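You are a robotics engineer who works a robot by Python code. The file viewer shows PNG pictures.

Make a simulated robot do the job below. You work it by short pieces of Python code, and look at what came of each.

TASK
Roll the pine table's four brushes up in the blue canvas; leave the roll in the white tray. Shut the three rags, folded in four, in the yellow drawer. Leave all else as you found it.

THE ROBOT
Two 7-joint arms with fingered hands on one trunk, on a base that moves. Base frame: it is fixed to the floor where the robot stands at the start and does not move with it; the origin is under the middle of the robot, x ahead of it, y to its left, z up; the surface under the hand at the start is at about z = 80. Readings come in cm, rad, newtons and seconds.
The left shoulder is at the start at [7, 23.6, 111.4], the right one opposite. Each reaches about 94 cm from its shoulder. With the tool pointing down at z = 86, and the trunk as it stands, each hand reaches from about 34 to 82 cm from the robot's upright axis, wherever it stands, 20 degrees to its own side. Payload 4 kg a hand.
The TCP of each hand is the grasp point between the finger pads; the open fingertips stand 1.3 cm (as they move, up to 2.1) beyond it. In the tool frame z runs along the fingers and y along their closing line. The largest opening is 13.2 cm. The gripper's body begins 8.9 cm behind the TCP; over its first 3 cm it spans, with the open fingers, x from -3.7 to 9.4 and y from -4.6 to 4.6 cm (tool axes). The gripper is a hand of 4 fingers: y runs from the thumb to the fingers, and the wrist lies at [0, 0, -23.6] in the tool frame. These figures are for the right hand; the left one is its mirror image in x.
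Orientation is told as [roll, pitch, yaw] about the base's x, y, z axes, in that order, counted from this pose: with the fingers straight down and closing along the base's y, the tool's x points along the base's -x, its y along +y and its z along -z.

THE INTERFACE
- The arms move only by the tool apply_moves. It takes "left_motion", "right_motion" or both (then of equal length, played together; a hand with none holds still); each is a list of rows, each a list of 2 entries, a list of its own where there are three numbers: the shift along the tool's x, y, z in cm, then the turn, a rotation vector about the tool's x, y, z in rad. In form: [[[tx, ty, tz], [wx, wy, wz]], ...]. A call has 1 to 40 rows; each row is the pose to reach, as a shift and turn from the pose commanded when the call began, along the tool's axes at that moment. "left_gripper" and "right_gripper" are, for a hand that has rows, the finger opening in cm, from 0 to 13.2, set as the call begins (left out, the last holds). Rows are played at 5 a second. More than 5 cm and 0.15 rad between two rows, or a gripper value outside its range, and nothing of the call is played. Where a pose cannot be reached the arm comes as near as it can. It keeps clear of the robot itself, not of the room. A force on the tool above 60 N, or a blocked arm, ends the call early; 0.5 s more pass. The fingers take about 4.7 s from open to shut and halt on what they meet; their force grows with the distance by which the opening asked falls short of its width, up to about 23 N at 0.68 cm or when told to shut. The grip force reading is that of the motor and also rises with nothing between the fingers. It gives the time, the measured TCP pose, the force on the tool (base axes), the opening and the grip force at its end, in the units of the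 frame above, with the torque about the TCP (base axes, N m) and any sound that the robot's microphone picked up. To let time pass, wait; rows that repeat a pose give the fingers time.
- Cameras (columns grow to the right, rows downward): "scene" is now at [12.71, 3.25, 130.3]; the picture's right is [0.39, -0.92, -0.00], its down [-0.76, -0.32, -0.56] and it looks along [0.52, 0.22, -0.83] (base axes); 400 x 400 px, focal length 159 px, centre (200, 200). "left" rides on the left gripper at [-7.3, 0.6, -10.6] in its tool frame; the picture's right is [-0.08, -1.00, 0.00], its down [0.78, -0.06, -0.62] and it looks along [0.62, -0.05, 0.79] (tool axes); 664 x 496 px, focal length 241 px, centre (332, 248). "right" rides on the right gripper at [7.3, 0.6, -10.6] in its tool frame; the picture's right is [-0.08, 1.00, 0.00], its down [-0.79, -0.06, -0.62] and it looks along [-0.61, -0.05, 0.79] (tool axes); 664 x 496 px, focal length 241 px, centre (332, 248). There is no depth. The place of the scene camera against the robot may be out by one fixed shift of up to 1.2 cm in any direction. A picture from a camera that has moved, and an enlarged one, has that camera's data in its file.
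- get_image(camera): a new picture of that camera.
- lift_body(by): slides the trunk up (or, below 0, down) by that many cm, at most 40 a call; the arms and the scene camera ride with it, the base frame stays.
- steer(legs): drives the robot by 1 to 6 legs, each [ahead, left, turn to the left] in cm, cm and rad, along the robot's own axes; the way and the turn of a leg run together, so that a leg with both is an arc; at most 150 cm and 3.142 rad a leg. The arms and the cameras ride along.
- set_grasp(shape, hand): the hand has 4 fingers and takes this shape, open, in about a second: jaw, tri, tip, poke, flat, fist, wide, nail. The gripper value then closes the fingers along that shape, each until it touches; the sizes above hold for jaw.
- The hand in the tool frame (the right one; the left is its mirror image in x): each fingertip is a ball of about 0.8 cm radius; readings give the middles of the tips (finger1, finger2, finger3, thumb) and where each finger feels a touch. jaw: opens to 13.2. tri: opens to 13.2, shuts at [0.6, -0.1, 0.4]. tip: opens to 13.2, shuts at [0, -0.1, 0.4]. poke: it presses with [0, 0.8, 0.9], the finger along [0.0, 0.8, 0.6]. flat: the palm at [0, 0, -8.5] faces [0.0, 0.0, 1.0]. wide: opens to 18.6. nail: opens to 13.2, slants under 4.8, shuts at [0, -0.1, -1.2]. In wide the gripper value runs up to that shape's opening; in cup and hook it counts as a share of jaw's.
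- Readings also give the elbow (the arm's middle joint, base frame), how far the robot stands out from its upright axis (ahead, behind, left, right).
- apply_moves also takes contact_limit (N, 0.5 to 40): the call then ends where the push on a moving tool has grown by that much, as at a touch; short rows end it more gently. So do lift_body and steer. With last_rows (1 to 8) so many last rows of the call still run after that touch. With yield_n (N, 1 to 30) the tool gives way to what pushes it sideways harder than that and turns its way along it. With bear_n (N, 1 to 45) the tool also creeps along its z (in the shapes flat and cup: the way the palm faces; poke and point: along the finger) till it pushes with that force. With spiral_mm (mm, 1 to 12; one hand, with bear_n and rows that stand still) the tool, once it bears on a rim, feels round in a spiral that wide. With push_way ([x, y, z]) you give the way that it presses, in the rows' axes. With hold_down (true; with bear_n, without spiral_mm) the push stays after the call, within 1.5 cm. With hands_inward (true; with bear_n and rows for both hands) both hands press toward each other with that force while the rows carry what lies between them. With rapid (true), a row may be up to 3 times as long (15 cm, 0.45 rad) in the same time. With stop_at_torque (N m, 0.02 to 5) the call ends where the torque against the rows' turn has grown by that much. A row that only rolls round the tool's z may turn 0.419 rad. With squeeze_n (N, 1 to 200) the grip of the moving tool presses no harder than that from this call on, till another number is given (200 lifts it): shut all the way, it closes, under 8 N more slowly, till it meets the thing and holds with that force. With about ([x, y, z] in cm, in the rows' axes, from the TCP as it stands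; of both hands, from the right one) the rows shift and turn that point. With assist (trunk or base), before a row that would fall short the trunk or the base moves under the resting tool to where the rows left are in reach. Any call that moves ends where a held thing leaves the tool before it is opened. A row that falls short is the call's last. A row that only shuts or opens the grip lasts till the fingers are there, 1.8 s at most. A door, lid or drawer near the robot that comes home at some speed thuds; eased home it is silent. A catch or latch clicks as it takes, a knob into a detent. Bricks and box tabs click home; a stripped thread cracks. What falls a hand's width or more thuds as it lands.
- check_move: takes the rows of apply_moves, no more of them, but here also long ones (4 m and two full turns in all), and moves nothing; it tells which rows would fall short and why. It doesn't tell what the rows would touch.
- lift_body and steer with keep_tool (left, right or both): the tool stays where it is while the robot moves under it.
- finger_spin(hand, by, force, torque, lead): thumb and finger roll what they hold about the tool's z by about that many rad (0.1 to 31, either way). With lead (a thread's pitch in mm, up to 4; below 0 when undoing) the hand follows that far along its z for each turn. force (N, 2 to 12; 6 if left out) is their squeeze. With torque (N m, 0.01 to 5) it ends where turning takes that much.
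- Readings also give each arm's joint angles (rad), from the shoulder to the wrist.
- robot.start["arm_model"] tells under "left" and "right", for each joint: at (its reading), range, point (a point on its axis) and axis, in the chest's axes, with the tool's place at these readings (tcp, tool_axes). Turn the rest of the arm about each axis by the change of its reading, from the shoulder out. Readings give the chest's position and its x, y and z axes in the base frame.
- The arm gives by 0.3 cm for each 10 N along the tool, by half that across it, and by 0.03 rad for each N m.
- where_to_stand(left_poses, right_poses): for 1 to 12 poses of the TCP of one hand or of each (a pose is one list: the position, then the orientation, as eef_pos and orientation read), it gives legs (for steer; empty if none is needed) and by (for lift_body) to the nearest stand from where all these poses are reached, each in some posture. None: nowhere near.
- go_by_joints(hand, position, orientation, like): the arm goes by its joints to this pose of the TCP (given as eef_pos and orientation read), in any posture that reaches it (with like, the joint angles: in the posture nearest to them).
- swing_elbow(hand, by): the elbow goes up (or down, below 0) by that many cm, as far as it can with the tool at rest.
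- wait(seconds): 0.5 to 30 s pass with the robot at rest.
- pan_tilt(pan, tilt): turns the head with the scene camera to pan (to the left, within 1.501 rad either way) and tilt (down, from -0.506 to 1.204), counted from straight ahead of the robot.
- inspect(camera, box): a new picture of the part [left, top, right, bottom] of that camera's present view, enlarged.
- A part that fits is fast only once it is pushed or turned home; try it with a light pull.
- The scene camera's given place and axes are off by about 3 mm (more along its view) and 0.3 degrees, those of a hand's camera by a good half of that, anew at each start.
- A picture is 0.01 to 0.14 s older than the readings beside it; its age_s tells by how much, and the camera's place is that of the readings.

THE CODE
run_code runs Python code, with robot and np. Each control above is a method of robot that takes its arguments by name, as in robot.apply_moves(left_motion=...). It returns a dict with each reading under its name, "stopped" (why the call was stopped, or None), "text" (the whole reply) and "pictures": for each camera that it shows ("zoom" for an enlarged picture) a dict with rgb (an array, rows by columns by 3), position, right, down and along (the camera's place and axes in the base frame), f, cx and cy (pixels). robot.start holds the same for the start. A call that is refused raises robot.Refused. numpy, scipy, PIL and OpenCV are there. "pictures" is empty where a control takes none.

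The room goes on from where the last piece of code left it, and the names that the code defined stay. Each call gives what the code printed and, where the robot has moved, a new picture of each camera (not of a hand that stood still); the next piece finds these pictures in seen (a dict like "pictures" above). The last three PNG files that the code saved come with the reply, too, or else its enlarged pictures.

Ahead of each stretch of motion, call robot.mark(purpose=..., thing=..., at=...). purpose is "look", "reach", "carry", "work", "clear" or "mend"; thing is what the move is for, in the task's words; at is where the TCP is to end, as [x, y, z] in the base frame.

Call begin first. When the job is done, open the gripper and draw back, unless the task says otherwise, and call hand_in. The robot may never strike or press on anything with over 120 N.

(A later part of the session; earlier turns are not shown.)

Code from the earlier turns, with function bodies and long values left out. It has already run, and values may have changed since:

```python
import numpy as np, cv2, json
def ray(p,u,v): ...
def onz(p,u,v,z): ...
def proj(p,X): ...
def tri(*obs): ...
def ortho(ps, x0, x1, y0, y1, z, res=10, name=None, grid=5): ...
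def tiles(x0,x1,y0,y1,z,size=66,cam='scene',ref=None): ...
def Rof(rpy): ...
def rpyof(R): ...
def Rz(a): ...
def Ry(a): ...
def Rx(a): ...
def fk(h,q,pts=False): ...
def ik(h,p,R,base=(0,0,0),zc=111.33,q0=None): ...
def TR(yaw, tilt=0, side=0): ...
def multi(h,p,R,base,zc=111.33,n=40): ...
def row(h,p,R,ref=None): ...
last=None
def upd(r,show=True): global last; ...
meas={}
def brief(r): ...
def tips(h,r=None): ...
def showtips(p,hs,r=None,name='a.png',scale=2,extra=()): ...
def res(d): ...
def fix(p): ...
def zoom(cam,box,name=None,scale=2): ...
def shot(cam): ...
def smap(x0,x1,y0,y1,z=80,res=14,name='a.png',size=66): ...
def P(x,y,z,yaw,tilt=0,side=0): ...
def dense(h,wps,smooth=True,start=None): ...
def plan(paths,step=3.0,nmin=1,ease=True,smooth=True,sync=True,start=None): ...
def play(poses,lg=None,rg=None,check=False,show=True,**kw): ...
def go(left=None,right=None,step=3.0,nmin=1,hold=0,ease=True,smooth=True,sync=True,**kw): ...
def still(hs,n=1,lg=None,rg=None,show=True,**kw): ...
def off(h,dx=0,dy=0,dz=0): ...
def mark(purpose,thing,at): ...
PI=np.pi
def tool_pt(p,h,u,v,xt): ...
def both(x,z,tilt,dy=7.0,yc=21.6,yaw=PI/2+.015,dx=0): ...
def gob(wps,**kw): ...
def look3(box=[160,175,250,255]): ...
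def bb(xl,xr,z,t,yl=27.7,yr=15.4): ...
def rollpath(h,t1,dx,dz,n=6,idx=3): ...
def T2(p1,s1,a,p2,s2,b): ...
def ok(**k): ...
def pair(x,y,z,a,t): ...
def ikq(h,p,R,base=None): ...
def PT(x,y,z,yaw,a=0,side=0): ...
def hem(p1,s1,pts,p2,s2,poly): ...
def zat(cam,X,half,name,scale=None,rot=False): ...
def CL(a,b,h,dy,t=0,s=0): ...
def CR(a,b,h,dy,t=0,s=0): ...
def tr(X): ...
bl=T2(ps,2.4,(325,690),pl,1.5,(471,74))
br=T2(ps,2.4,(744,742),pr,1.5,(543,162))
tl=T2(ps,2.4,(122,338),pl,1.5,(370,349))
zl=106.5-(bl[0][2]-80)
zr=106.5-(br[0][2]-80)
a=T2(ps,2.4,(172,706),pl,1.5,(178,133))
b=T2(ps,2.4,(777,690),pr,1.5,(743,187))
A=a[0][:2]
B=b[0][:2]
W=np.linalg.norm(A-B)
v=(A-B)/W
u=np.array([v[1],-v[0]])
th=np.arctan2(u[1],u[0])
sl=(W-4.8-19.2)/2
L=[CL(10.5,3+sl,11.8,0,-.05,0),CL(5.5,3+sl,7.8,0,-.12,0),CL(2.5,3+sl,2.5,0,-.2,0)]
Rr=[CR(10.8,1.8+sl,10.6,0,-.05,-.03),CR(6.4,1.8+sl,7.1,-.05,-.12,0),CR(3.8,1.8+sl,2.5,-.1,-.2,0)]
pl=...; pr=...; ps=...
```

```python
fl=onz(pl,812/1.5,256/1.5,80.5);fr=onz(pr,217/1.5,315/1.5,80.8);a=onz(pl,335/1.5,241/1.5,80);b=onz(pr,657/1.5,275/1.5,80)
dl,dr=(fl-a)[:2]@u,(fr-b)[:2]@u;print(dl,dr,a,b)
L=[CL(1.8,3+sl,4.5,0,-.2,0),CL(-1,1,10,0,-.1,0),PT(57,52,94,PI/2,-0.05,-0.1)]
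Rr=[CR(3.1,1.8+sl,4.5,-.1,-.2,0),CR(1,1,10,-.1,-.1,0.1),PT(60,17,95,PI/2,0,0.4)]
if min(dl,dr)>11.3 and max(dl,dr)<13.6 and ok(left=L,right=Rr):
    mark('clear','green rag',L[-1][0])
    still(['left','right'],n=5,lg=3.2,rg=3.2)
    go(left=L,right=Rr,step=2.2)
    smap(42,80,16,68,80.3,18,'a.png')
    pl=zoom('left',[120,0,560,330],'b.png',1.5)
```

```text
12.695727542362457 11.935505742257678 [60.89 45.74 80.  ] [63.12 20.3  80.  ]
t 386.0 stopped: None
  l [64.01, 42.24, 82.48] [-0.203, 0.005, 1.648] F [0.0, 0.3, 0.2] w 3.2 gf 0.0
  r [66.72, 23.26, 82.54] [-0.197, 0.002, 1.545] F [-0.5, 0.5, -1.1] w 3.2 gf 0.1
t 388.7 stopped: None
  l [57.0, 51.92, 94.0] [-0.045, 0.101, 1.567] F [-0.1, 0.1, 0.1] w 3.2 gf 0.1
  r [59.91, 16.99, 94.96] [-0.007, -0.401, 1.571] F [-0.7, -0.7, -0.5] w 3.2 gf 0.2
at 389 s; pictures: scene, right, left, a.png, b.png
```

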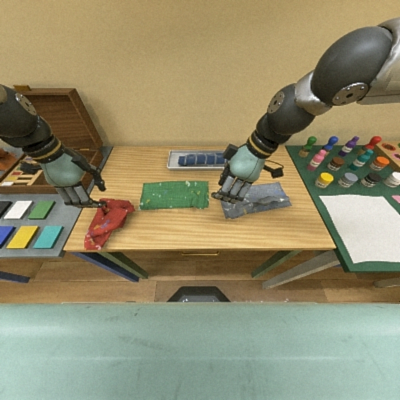

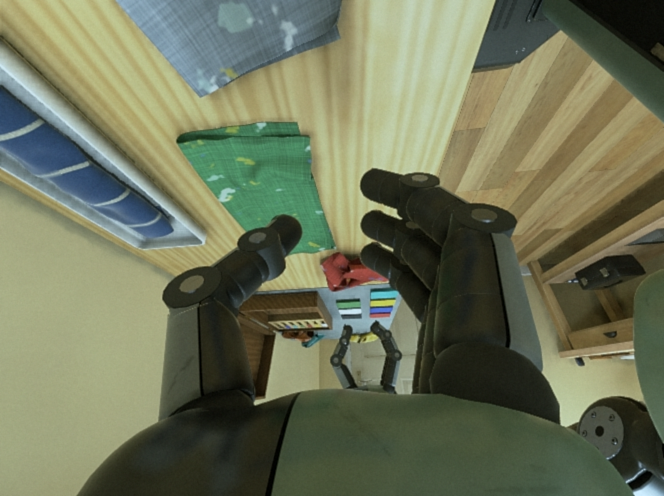

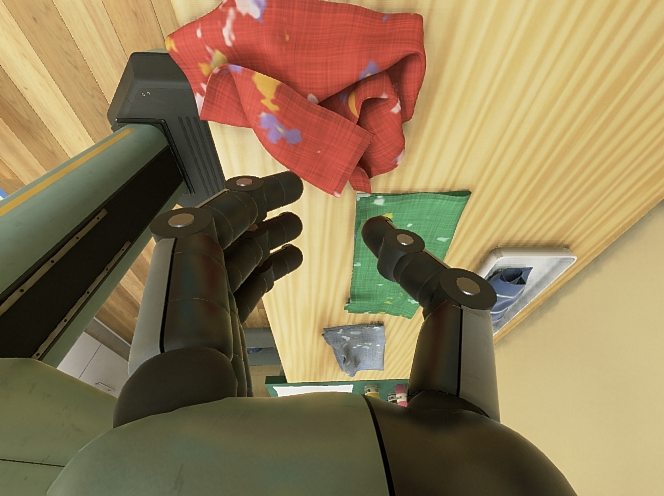

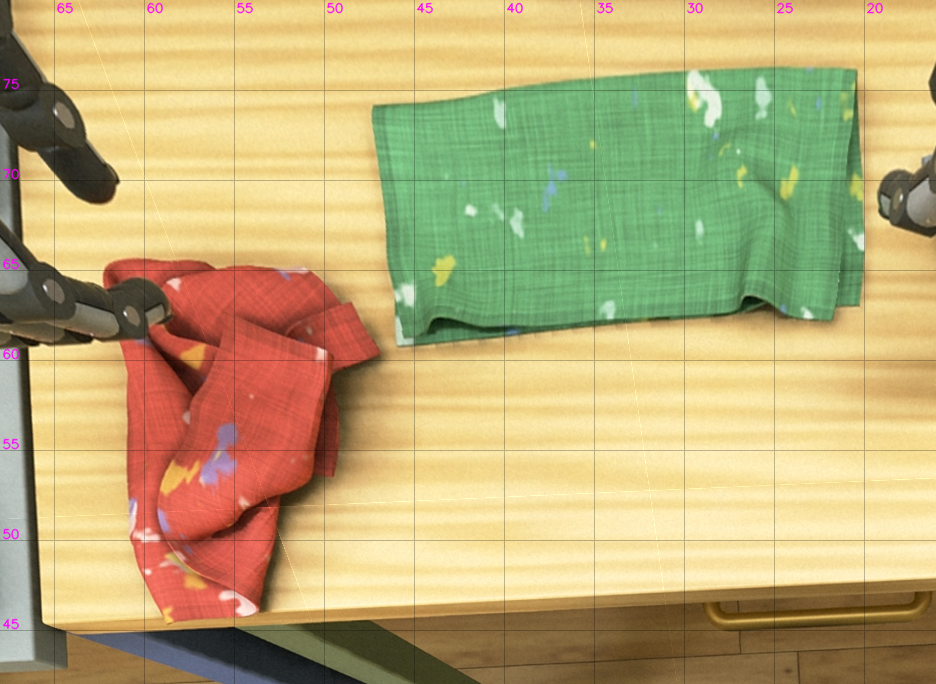

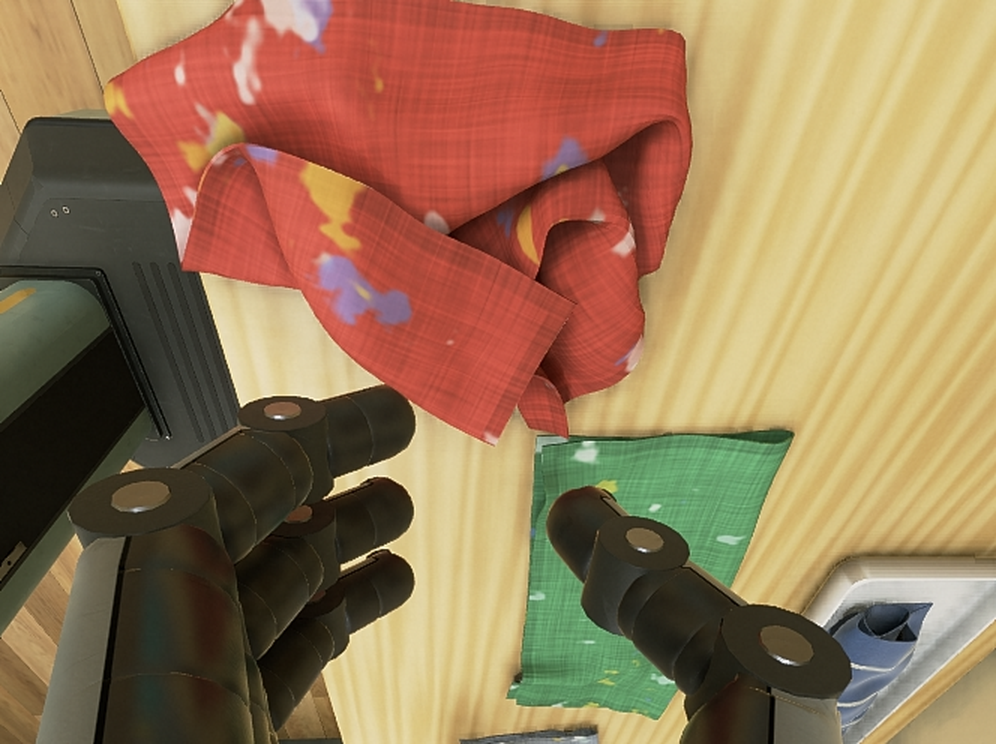

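```python
pl=zoom('left',[290,40,450,200],'b.png',1.5)
ps=zat('scene',[58,52,82],22,'a.png')
pr=zat('right',[57,53,82],45,'c.png')
```

```text
at 389 s; pictures: b.png, a.png, c.png
```

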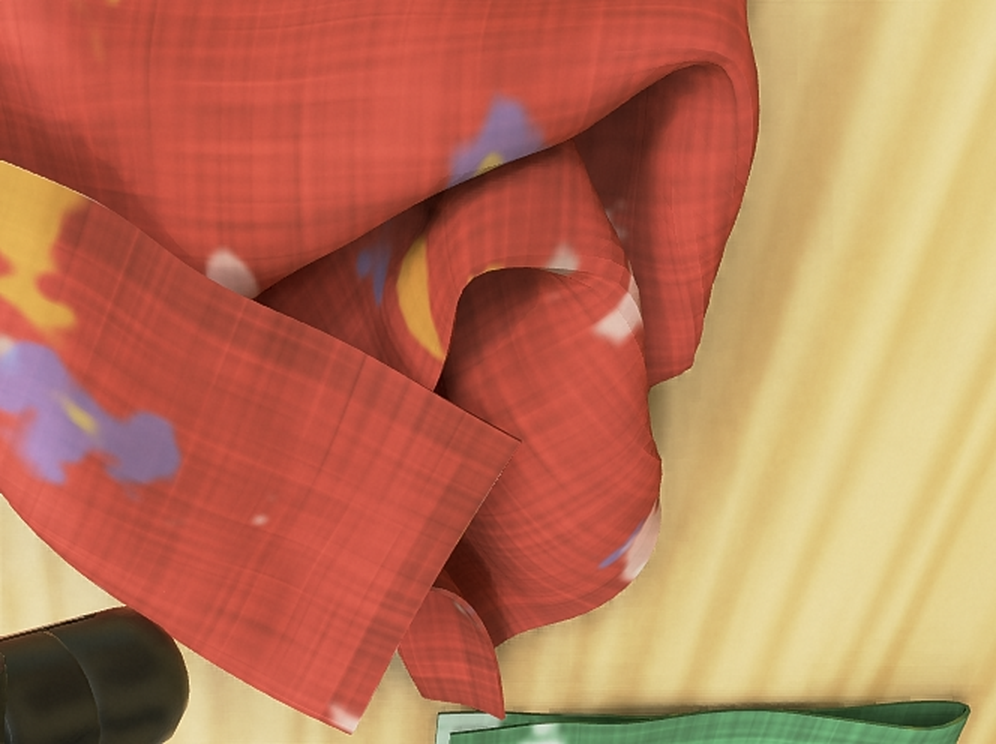

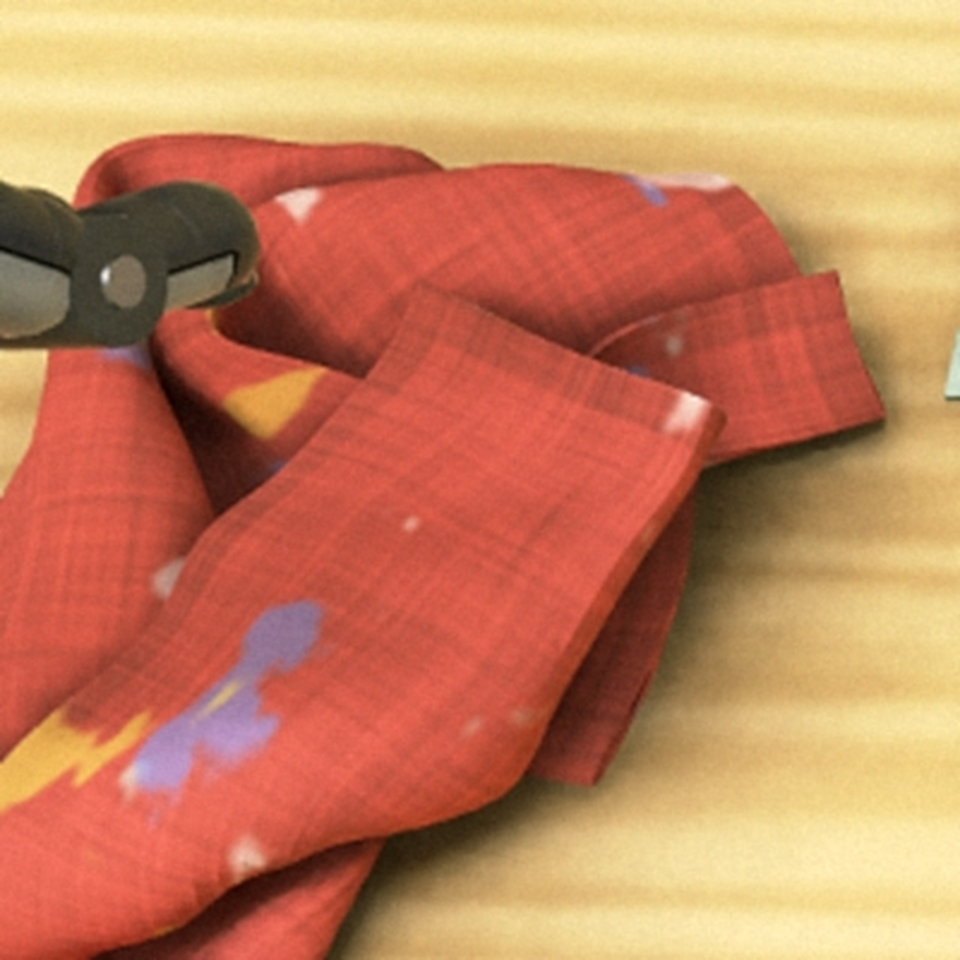

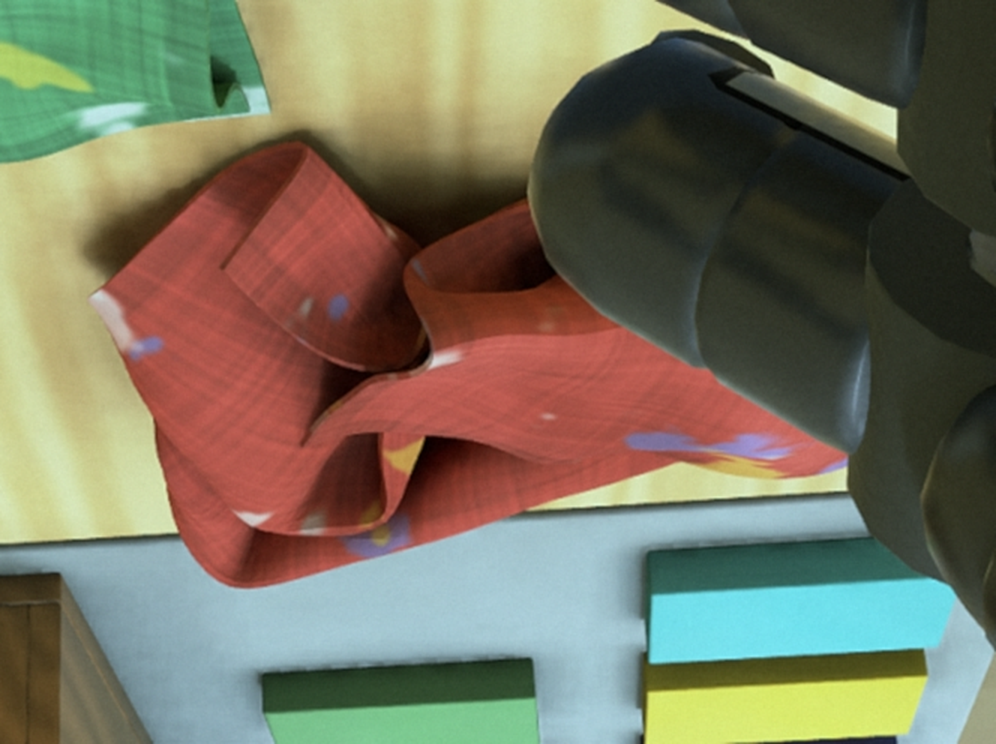

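```python
print('R2',T2(ps,2.4,(421,282),pl,1.5,(522,440)),T2(ps,2.4,(421,282),pr,1.5,(303,443)))
print('white',T2(ps,2.4,(688,412),pl,1.5,(345,718)),'dot',T2(ps,2.4,(411,523),pl,1.5,(260,520)),'purple',T2(ps,2.4,(285,630),pl,1.5,(145,450)))
hem(ps,2.4,[(390,335),(360,380),(290,455),(215,520),(140,635)],pl,1.5,[(522,440),(437,392),(340,345),(255,298),(150,235),(80,197)])
print('R3',T2(ps,2.4,(836,271),pl,1.5,(504,718)),'R3b',T2(ps,2.4,(885,420),pl,1.5,(424,697)),'gdot',T2(ps,2.4,(673,345),pr,1.5,(305,307)),'blue',T2(ps,2.4,(636,372),pr,1.5,(338,305)))
print('under',T2(ps,2.4,(300,203),pl,1.5,(618,320)),T2(ps,2.4,(650,190),pl,1.5,(622,553)),T2(ps,2.4,(270,400),pl,1.5,(420,300)))
```

```text
R2 (array([60.72, 53.47, 83.38]), 0.0) (array([60.89, 53.67, 83.05]), 0.04)
white (array([58.09, 48.07, 83.97]), 0.04) dot (array([56.19, 51.89, 83.62]), 0.0) purple (array([54.19, 53.02, 83.78]), 0.02)
(390, 335) [473. 413.] [59.85 53.78 83.12] 0.01
(360, 380) [434. 390.] [59.1  54.06 82.96] 0.01
(290, 455) [351. 351.] [57.62 54.6  83.03] 0.0
(215, 520) [276. 309.] [56.32 55.18 83.23] 0.0
(140, 635) [167. 245.] [54.54 55.87 82.77] 0.0
R3 (array([61.77, 47.33, 82.45]), 0.05) R3b (array([60.2 , 46.68, 80.52]), 0.04) gdot (array([60.6 , 49.87, 81.93]), 0.0) blue (array([60.07, 50.36, 81.76]), 0.08)
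under (array([61.76, 55.58, 83.98]), 0.01) (array([63.46, 51.07, 82.2 ]), 0.02) (array([58.69, 55.4 , 82.9 ]), 0.0)
at 389 s; pictures: none, as the robot has not moved
```

```python
yw=PI/2-0.37;at_=0.55
Rh=PT(0,0,0,yw,at_)[1];Tt=np.array([58.7,52.3,82.6]);dd=np.array([0.93,-0.36,0])
def TH(T,w): return (T+(w/2+0.9)*Rh[:,1]-0.4*Rh[:,2],Rh)
L=[PT(59.3,52.1,89.5,yw,at_-0.05),TH(Tt+2.8*dd+[0,0,1.8],3.2),TH(Tt+2.6*dd,3.2)]
L2=[TH(Tt,3.2)]
if ok(left=L+L2):
    mark('reach','red rag',TH(Tt,0)[0])
    go(left=L,step=2.0)
    pl0=zoom('left',[220,120,460,300],'a.png',1.5)
    go(left=L2,step=1.0)
    print(tips('left').round(1))
    pl=zoom('left',[220,120,460,300],'b.png',1.5);pr=zat('right',[58,52,83],40,'c.png')
```

```text
t 392.0 stopped: None
  l [59.34, 52.06, 84.32] [0.546, -0.005, 1.201] F [0.6, -0.4, 0.2] w 3.2 gf 0.0
  r [59.96, 16.93, 94.98] [-0.007, -0.4, 1.571] F [-0.9, -0.9, -0.3] w 3.2 gf 0.1
t 393.3 stopped: None
  l [56.92, 53.05, 84.2] [0.553, 0.0, 1.201] F [0.6, -0.4, 0.0] w 3.2 gf 0.2
  r [59.96, 16.95, 94.99] [-0.007, -0.4, 1.571] F [-0.6, -0.6, -0.3] w 3.2 gf 0.1
[[55.6 56.1 85. ]
 [54.8 53.8 85. ]
 [53.9 51.7 85.1]
 [58.7 52.3 82.5]]
at 393 s; pictures: scene, left, a.png, b.png, c.png
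```

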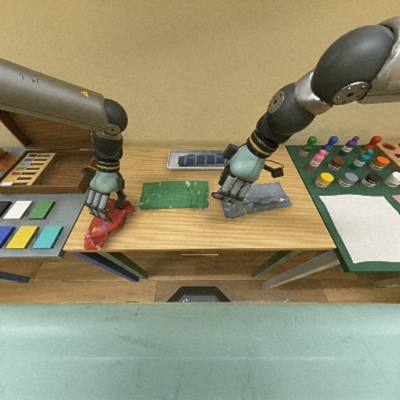

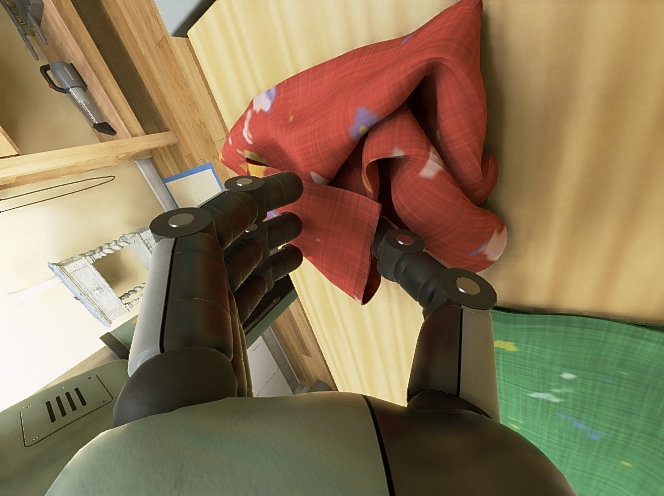

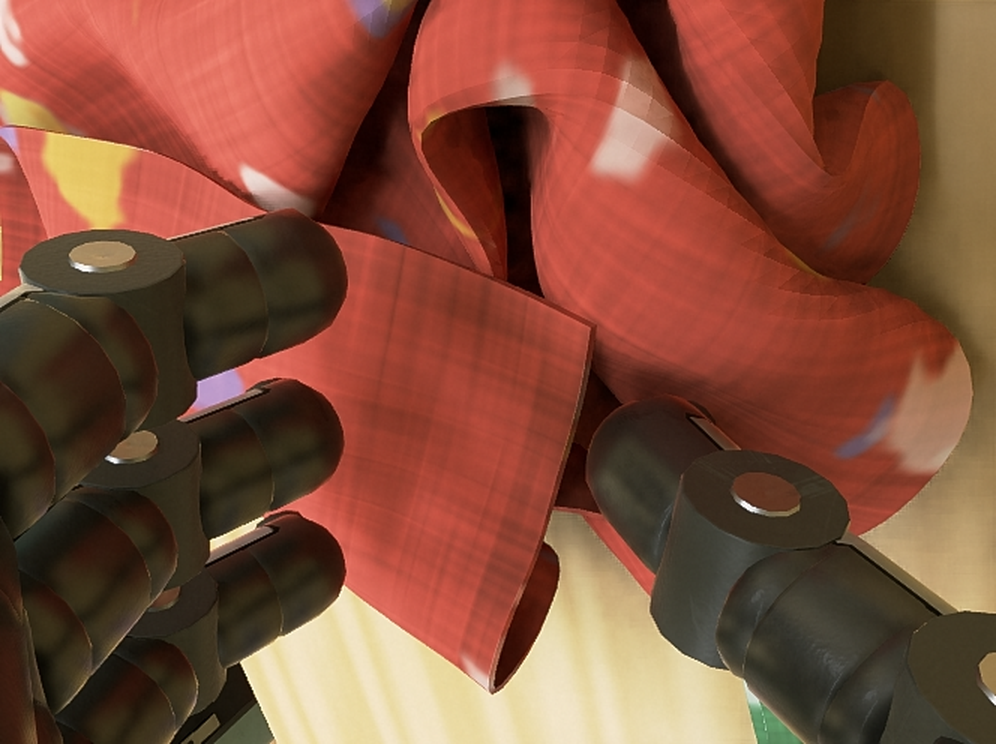

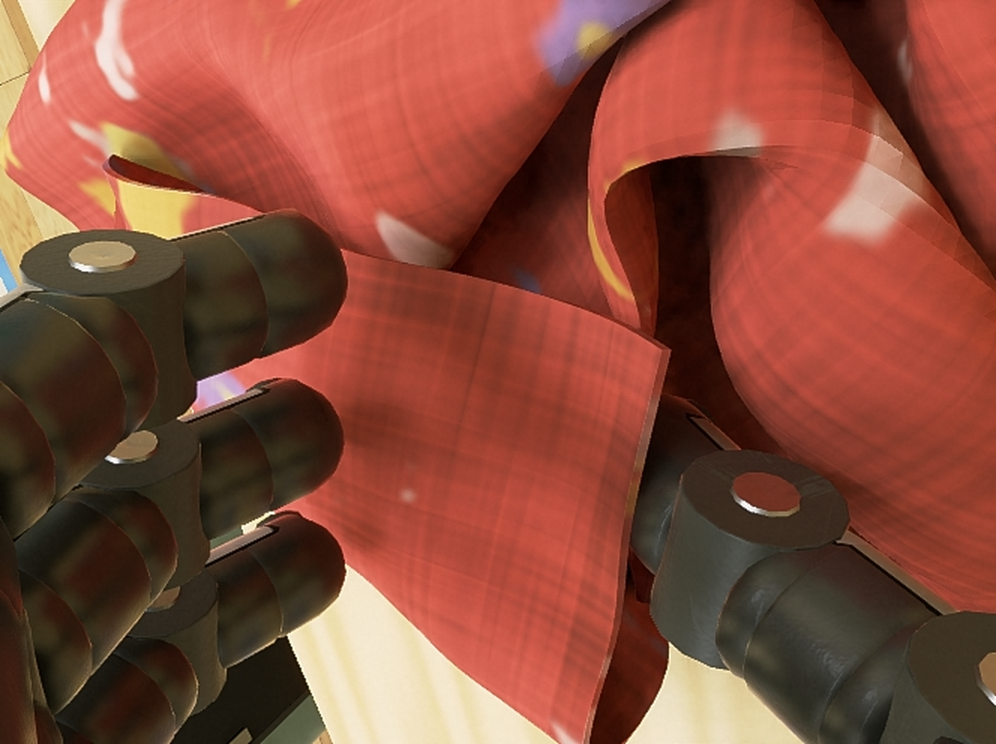

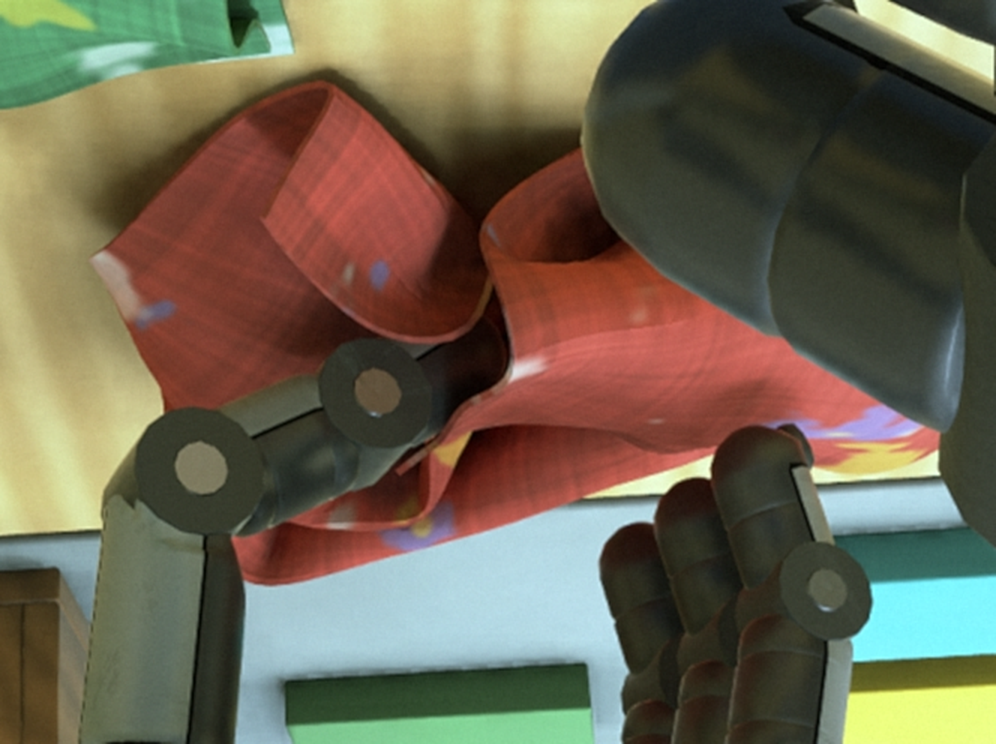

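```python
go(left=TH(Tt-0.5*dd+[0,0,0.15],1.2),nmin=4,ease=False,lg=1.2)
print(tips('left').round(1))
pl=zoom('left',[220,120,460,300],'b.png',1.5);pr=zat('right',[58,52,83],40,'c.png')
```

```text
t 394.6 stopped: None
  l [57.3, 52.79, 83.94] [0.553, 0.0, 1.201] F [0.5, -0.6, 0.3] w 1.29 gf 11.2
  r [59.96, 16.93, 94.98] [-0.007, -0.4, 1.571] F [-0.8, -0.8, -0.3] w 3.2 gf 0.1
[[57.3 55.3 84.2]
 [56.4 53.1 84.2]
 [55.6 51.  84.2]
 [58.  52.6 83.6]]
at 395 s; pictures: scene, left, b.png, c.png
```

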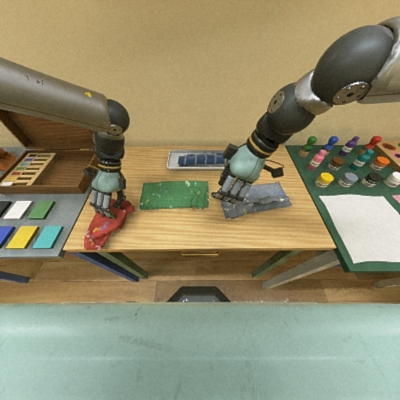

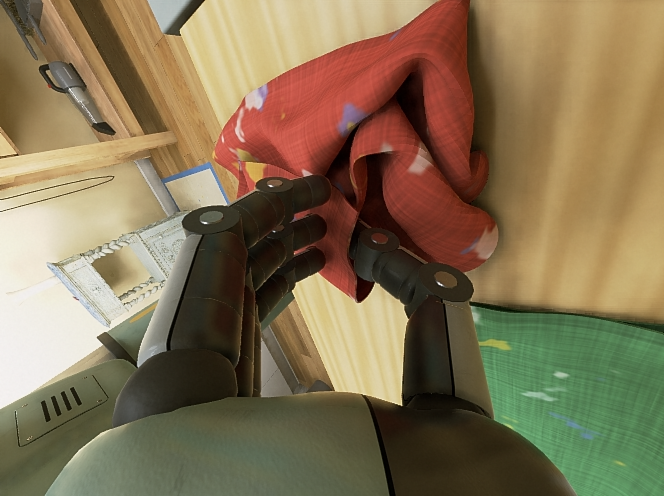

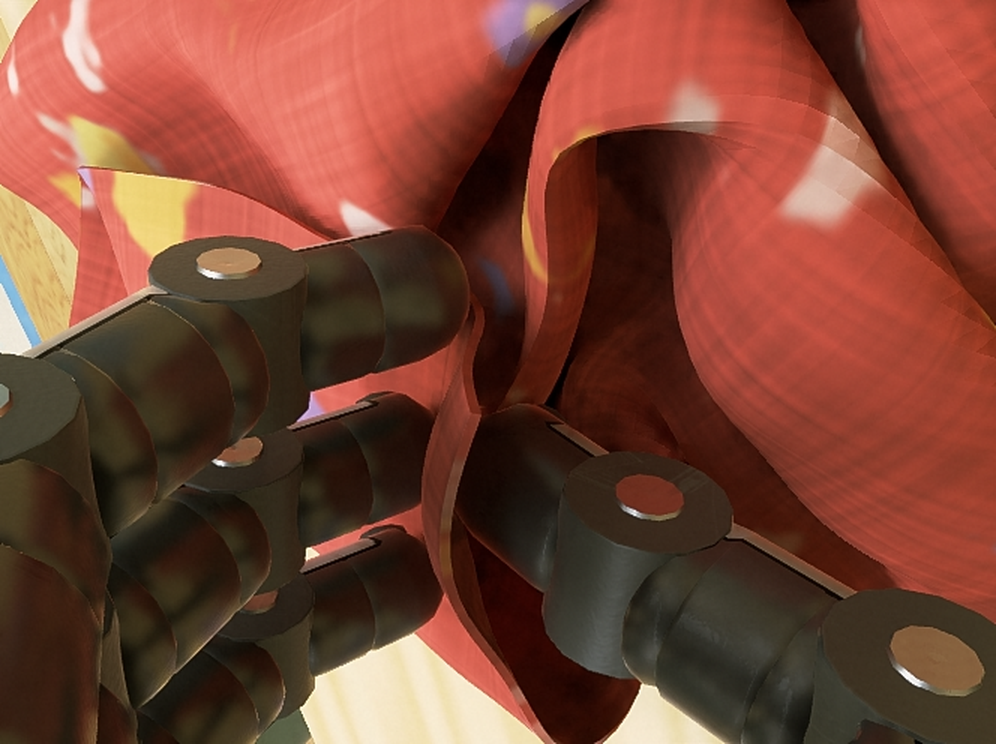

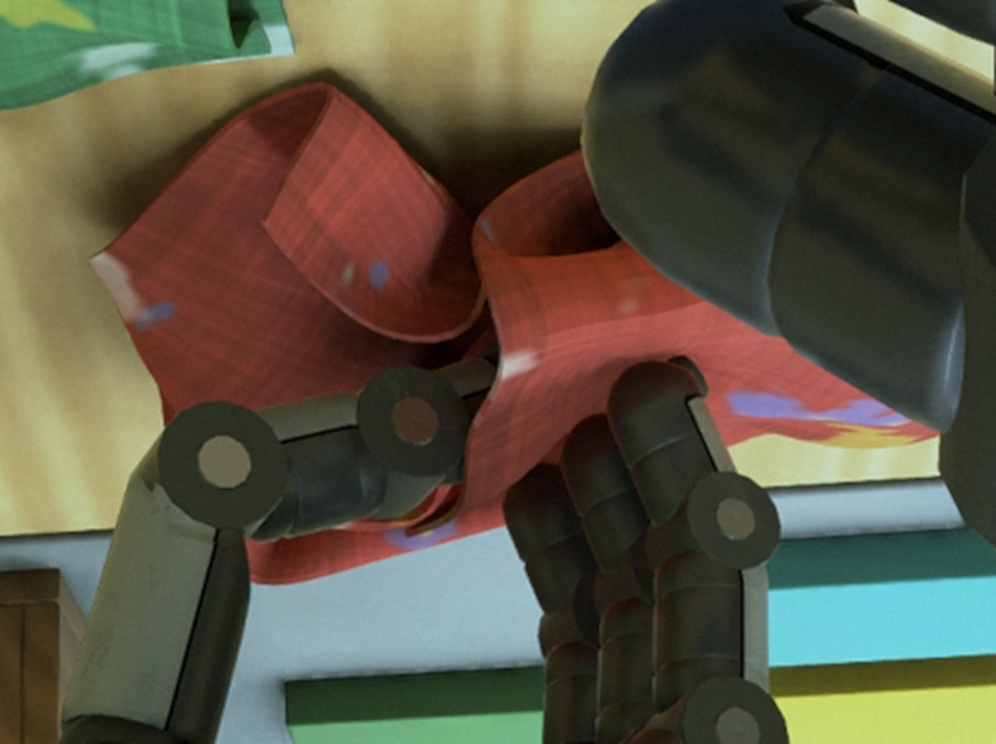

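```python
L=[PT(57,53,88,yw,0.45),PT(56.5,54.5,100,PI/2-0.2,0.2),PT(58,53,113,PI/2-0.05,0.0),PT(62,47,117.5,PI/2,-0.08),PT(65,41,118,PI/2,-0.1)]
Rr=[PT(60,17,95.2,PI/2,0,0.45),PT(61,16,96,PI/2,0,0.6),PT(62,16,97,PI/2,0,0.7),PT(63,16,98,PI/2,0,0.8),PT(64,16,98,PI/2,0,0.85)]
if ok(left=L,right=Rr):
    r=still(['left'],n=3,lg=0,squeeze_n=14)
    mark('carry','red rag',L[-1][0])
    go(left=L,right=Rr,step=2.5,hold=2)
    ps=zat('scene',[65,41,102],70,'a.png')
    pr=zat('right',[65,41,99],130,'b.png')
    pl=zoom('left',[200,30,480,330],'c.png',1.5)
```

```text
left hand would fall short: row 11, 12 (row 11: joint 1, 5 at its end (1 is at the shoulder); short by 1.2 cm and 0.035 rad; another posture of the arm reaches the last pose; with assist the robot looks for a place from which the rows are in reach)
left fingertips at the last pose, as now bent (base frame): [[63.9, 43.4, 117.5], [63.8, 41.1, 117.4], [63.9, 38.8, 117.5], [66.0, 41.1, 117.9]]
right fingertips at the last pose, as now bent (base frame): [[61.7, 15.0, 95.9], [61.6, 16.5, 97.7], [61.7, 18.1, 99.3], [66.6, 16.3, 97.8]]
at 395 s; pictures: scene
```

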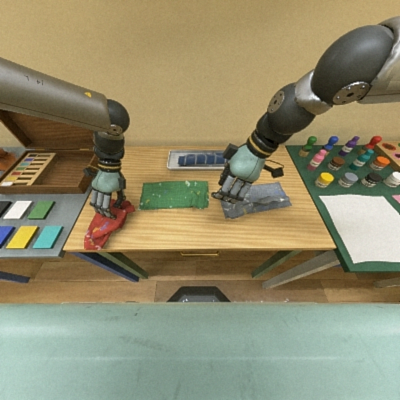

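```python
L=[PT(57,53,88,yw,0.4),PT(56.5,54.5,100,PI/2-0.2,0.05,-0.05),PT(58.5,53,112,PI/2-0.05,-0.2,-0.15),PT(62,47,117,PI/2,-0.25,-0.15),PT(65,41,117.5,PI/2,-0.2,-0.1)]
if ok(left=L,right=Rr):
    r=still(['left'],n=3,lg=0,squeeze_n=14)
    mark('carry','red rag',L[-1][0])
    go(left=L,right=Rr,step=2.5,hold=2)
    ps=zat('scene',[65,41,102],70,'a.png')
    pr=zat('right',[65,41,99],130,'b.png')
    pl=zoom('left',[200,30,480,330],'c.png',1.5)
```

```text
t 396.7 stopped: None
  l [57.29, 52.81, 83.94] [0.553, 0.0, 1.201] F [0.5, -0.4, -0.1] w 0.0 gf 13.6
  r [59.96, 16.94, 94.98] [-0.007, -0.4, 1.571] F [-0.7, -1.1, -0.4] w 3.2 gf 0.0
t 402.1 stopped: None
  l [64.88, 41.08, 117.5] [-0.206, 0.101, 1.552] F [-0.1, 0.2, -0.4] w 0.0 gf 13.9
  r [64.11, 16.11, 98.01] [0.002, -0.848, 1.573] F [-1.6, -1.7, 0.1] w 3.2 gf 0.0
at 404 s; pictures: scene, right, left, a.png, b.png, c.png
```

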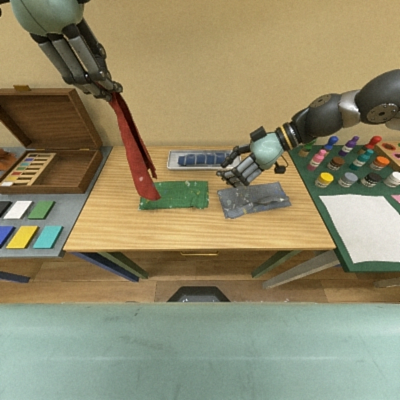

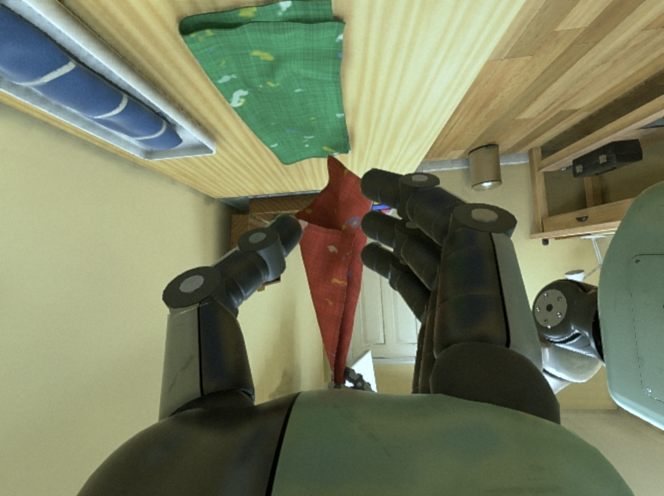

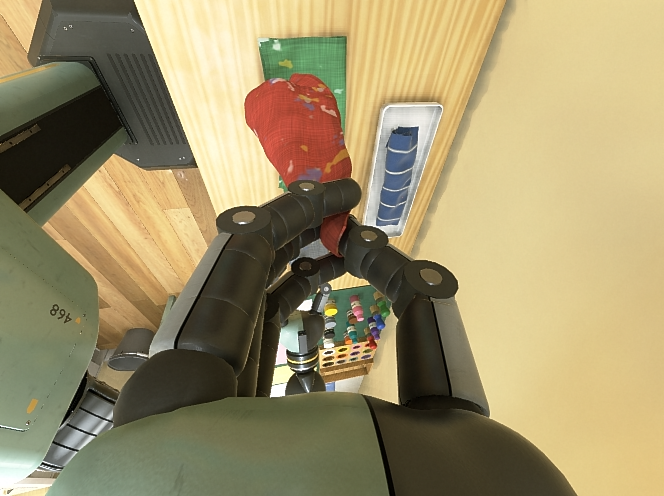

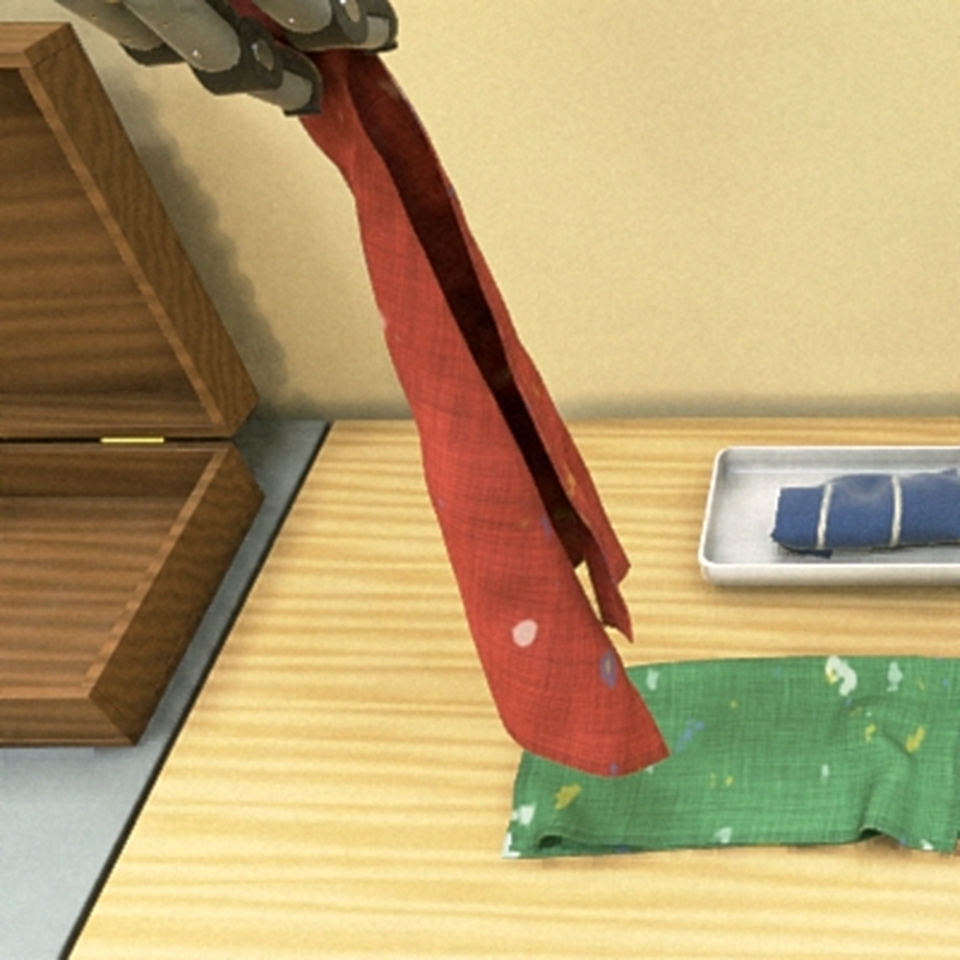

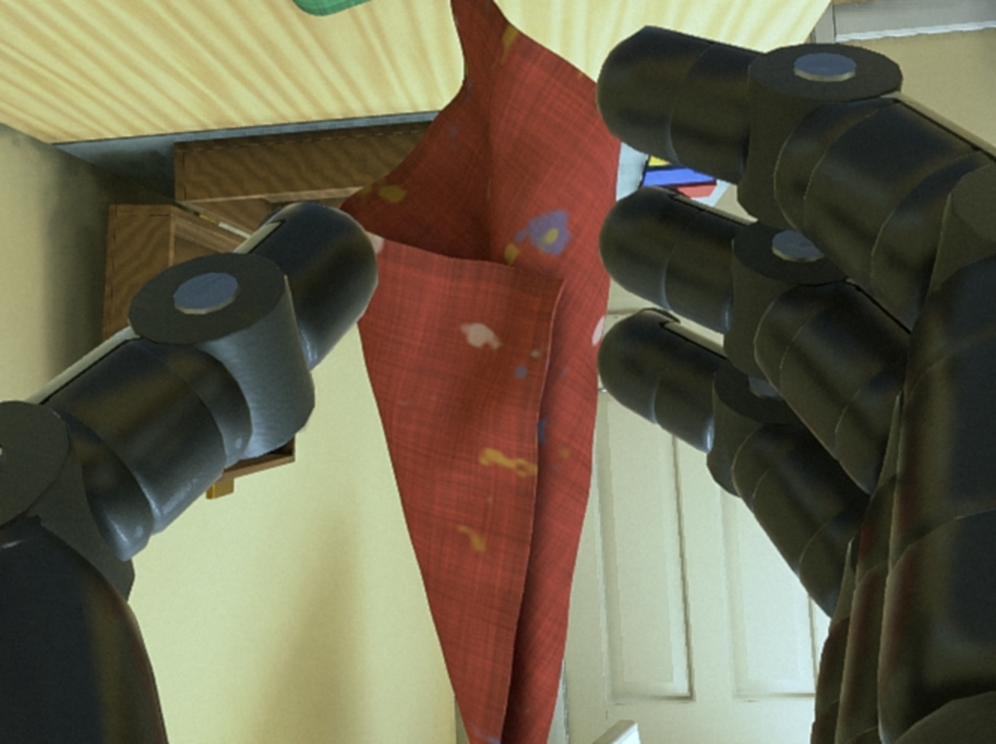

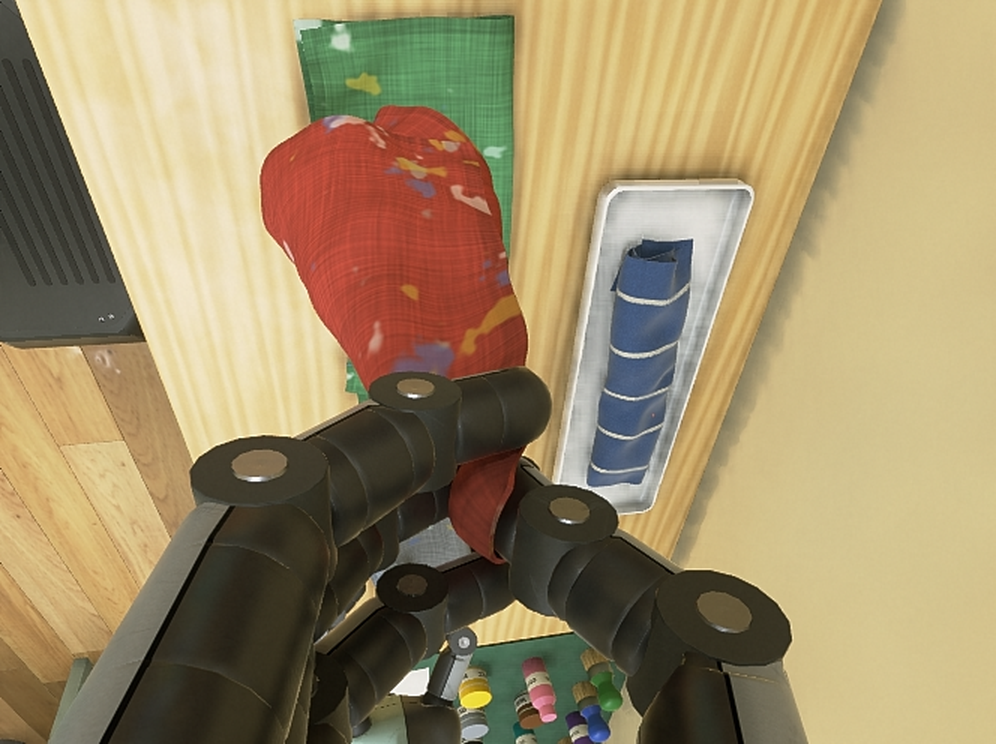

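```python
pr=zat('right',[64,38,96],55,'b.png');ps=zat('scene',[63,39,95],25,'a.png')
```

```text
at 407 s; pictures: b.png, a.png
```

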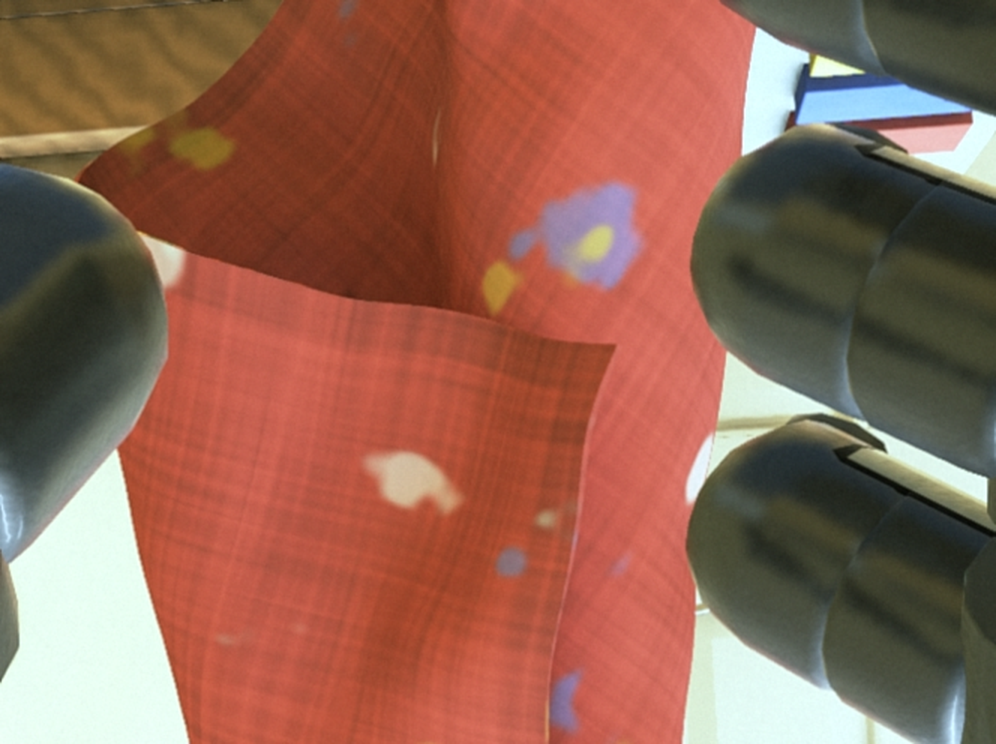

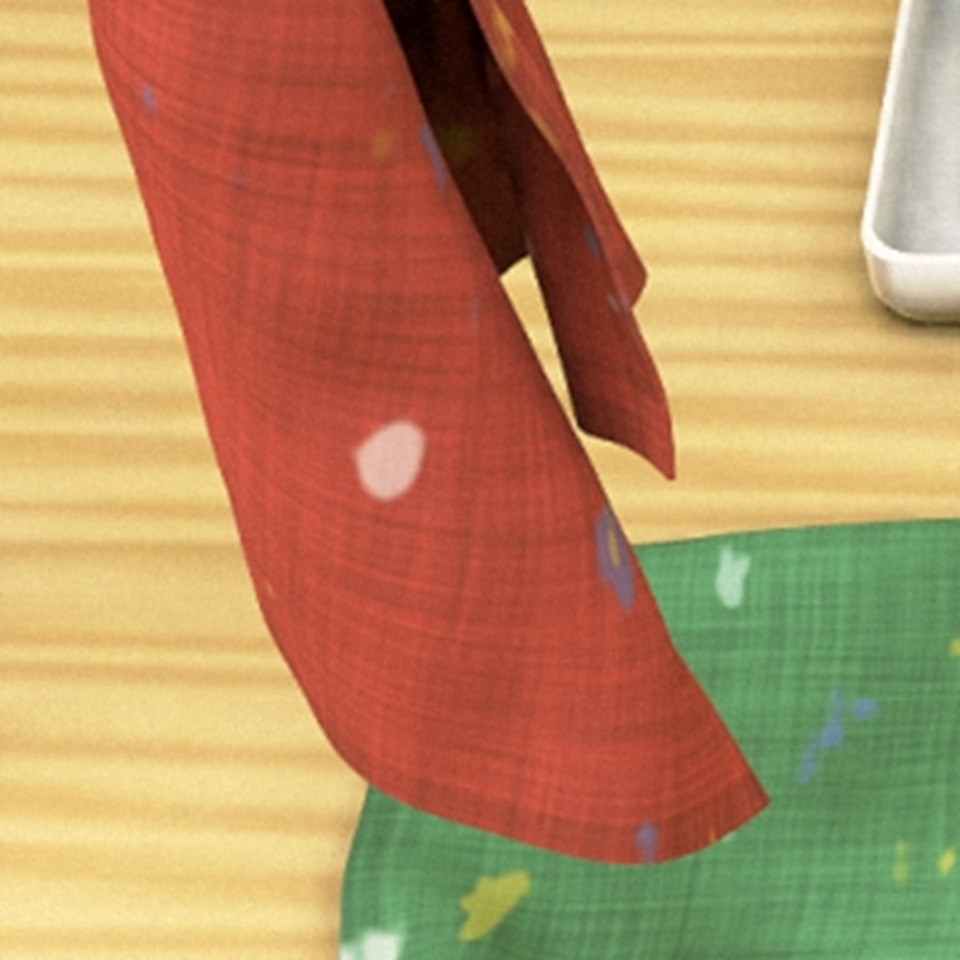

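```python
pts={}
for n,a,b in [('tip',(674,479),(616,345)),('gdot',(615,302),(546,519)),('bdot',(591,240),(511,562)),('purple',(614,548),(596,243)),('blue2',(433,150),(565,703)),('white',(400,460),(703,470)),('b3',(475,311),(620,566))]:
    pts[n],e=T2(ps,2.4,a,pr,1.5,b);print(n,pts[n],e)
hem(ps,2.4,[(640,450),(580,428),(635,303),(647,275)],pr,1.5,[(616,345),(480,315),(350,298),(185,252),(140,232)])
print(np.linalg.norm(pts['tip']-meas['left'][0]),last['left_joint angles'],last['right_joint angles'])
```

```text
tip [62.21 35.69 95.92] 0.01
gdot [63.41 36.25 98.42] 0.02
bdot [63.99 36.58 99.04] 0.01
purple [62.36 37.06 94.15] 0.02
blue2 [ 63.3  38.1 101.3] 0.01
white [60.8  39.   97.68] 0.01
b3 [62.3  37.85 99.19] 0.01
(640, 450) [556. 332.] [63.09 36.47 95.58] 0.0
(580, 428) [503. 320.] [63.89 37.68 95.18] 0.0
(635, 303) [259. 273.] [67.76 37.86 94.14] 0.0
(647, 275) [192. 254.] [68.83 37.97 93.75] 0.0
22.402620382446333 [2.793, 0.55, -2.114, 1.773, -1.363, 0.878, -0.496] [2.149, 1.072, -2.03, 2.176, -0.59, 0.518, -0.122]
at 407 s; pictures: none, as the robot has not moved
```

```python
Rh=PT(0,0,0,PI/2-0.15,0,1.35)[1]
def FT(F,w): return (np.array(F)-(w/2+0.8)*Rh[:,1]-0.5*Rh[:,2],Rh)
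Rr=[FT([61.0,30,98.6],2.2),FT([61.4,35,98.3],2.2),FT([61.9,37.0,97.8],2.2)]
if ok(right=Rr):
    mark('reach','red rag',Rr[-1][0])
    go(right=Rr,step=2.4,rg=2.2)
    print(tips('right').round(1))
    pr=zoom('right',[200,120,460,320],'b.png',1.5);ps=zat('scene',[63,38,97],25,'a.png')
```

```text
t 409.4 stopped: None
  l [64.8, 41.14, 117.46] [-0.206, 0.101, 1.55] F [-0.1, 0.5, -0.3] w 0.0 gf 13.8
  r [63.63, 36.28, 97.94] [0.033, -1.347, 1.388] F [-2.6, -1.9, 0.0] w 2.14 gf 0.1
[[ 61.7  36.5  95.6]
 [ 61.8  37.1  97.8]
 [ 61.9  37.5 100.1]
 [ 65.7  36.4  97.8]]
at 410 s; pictures: scene, right, b.png, a.png
```

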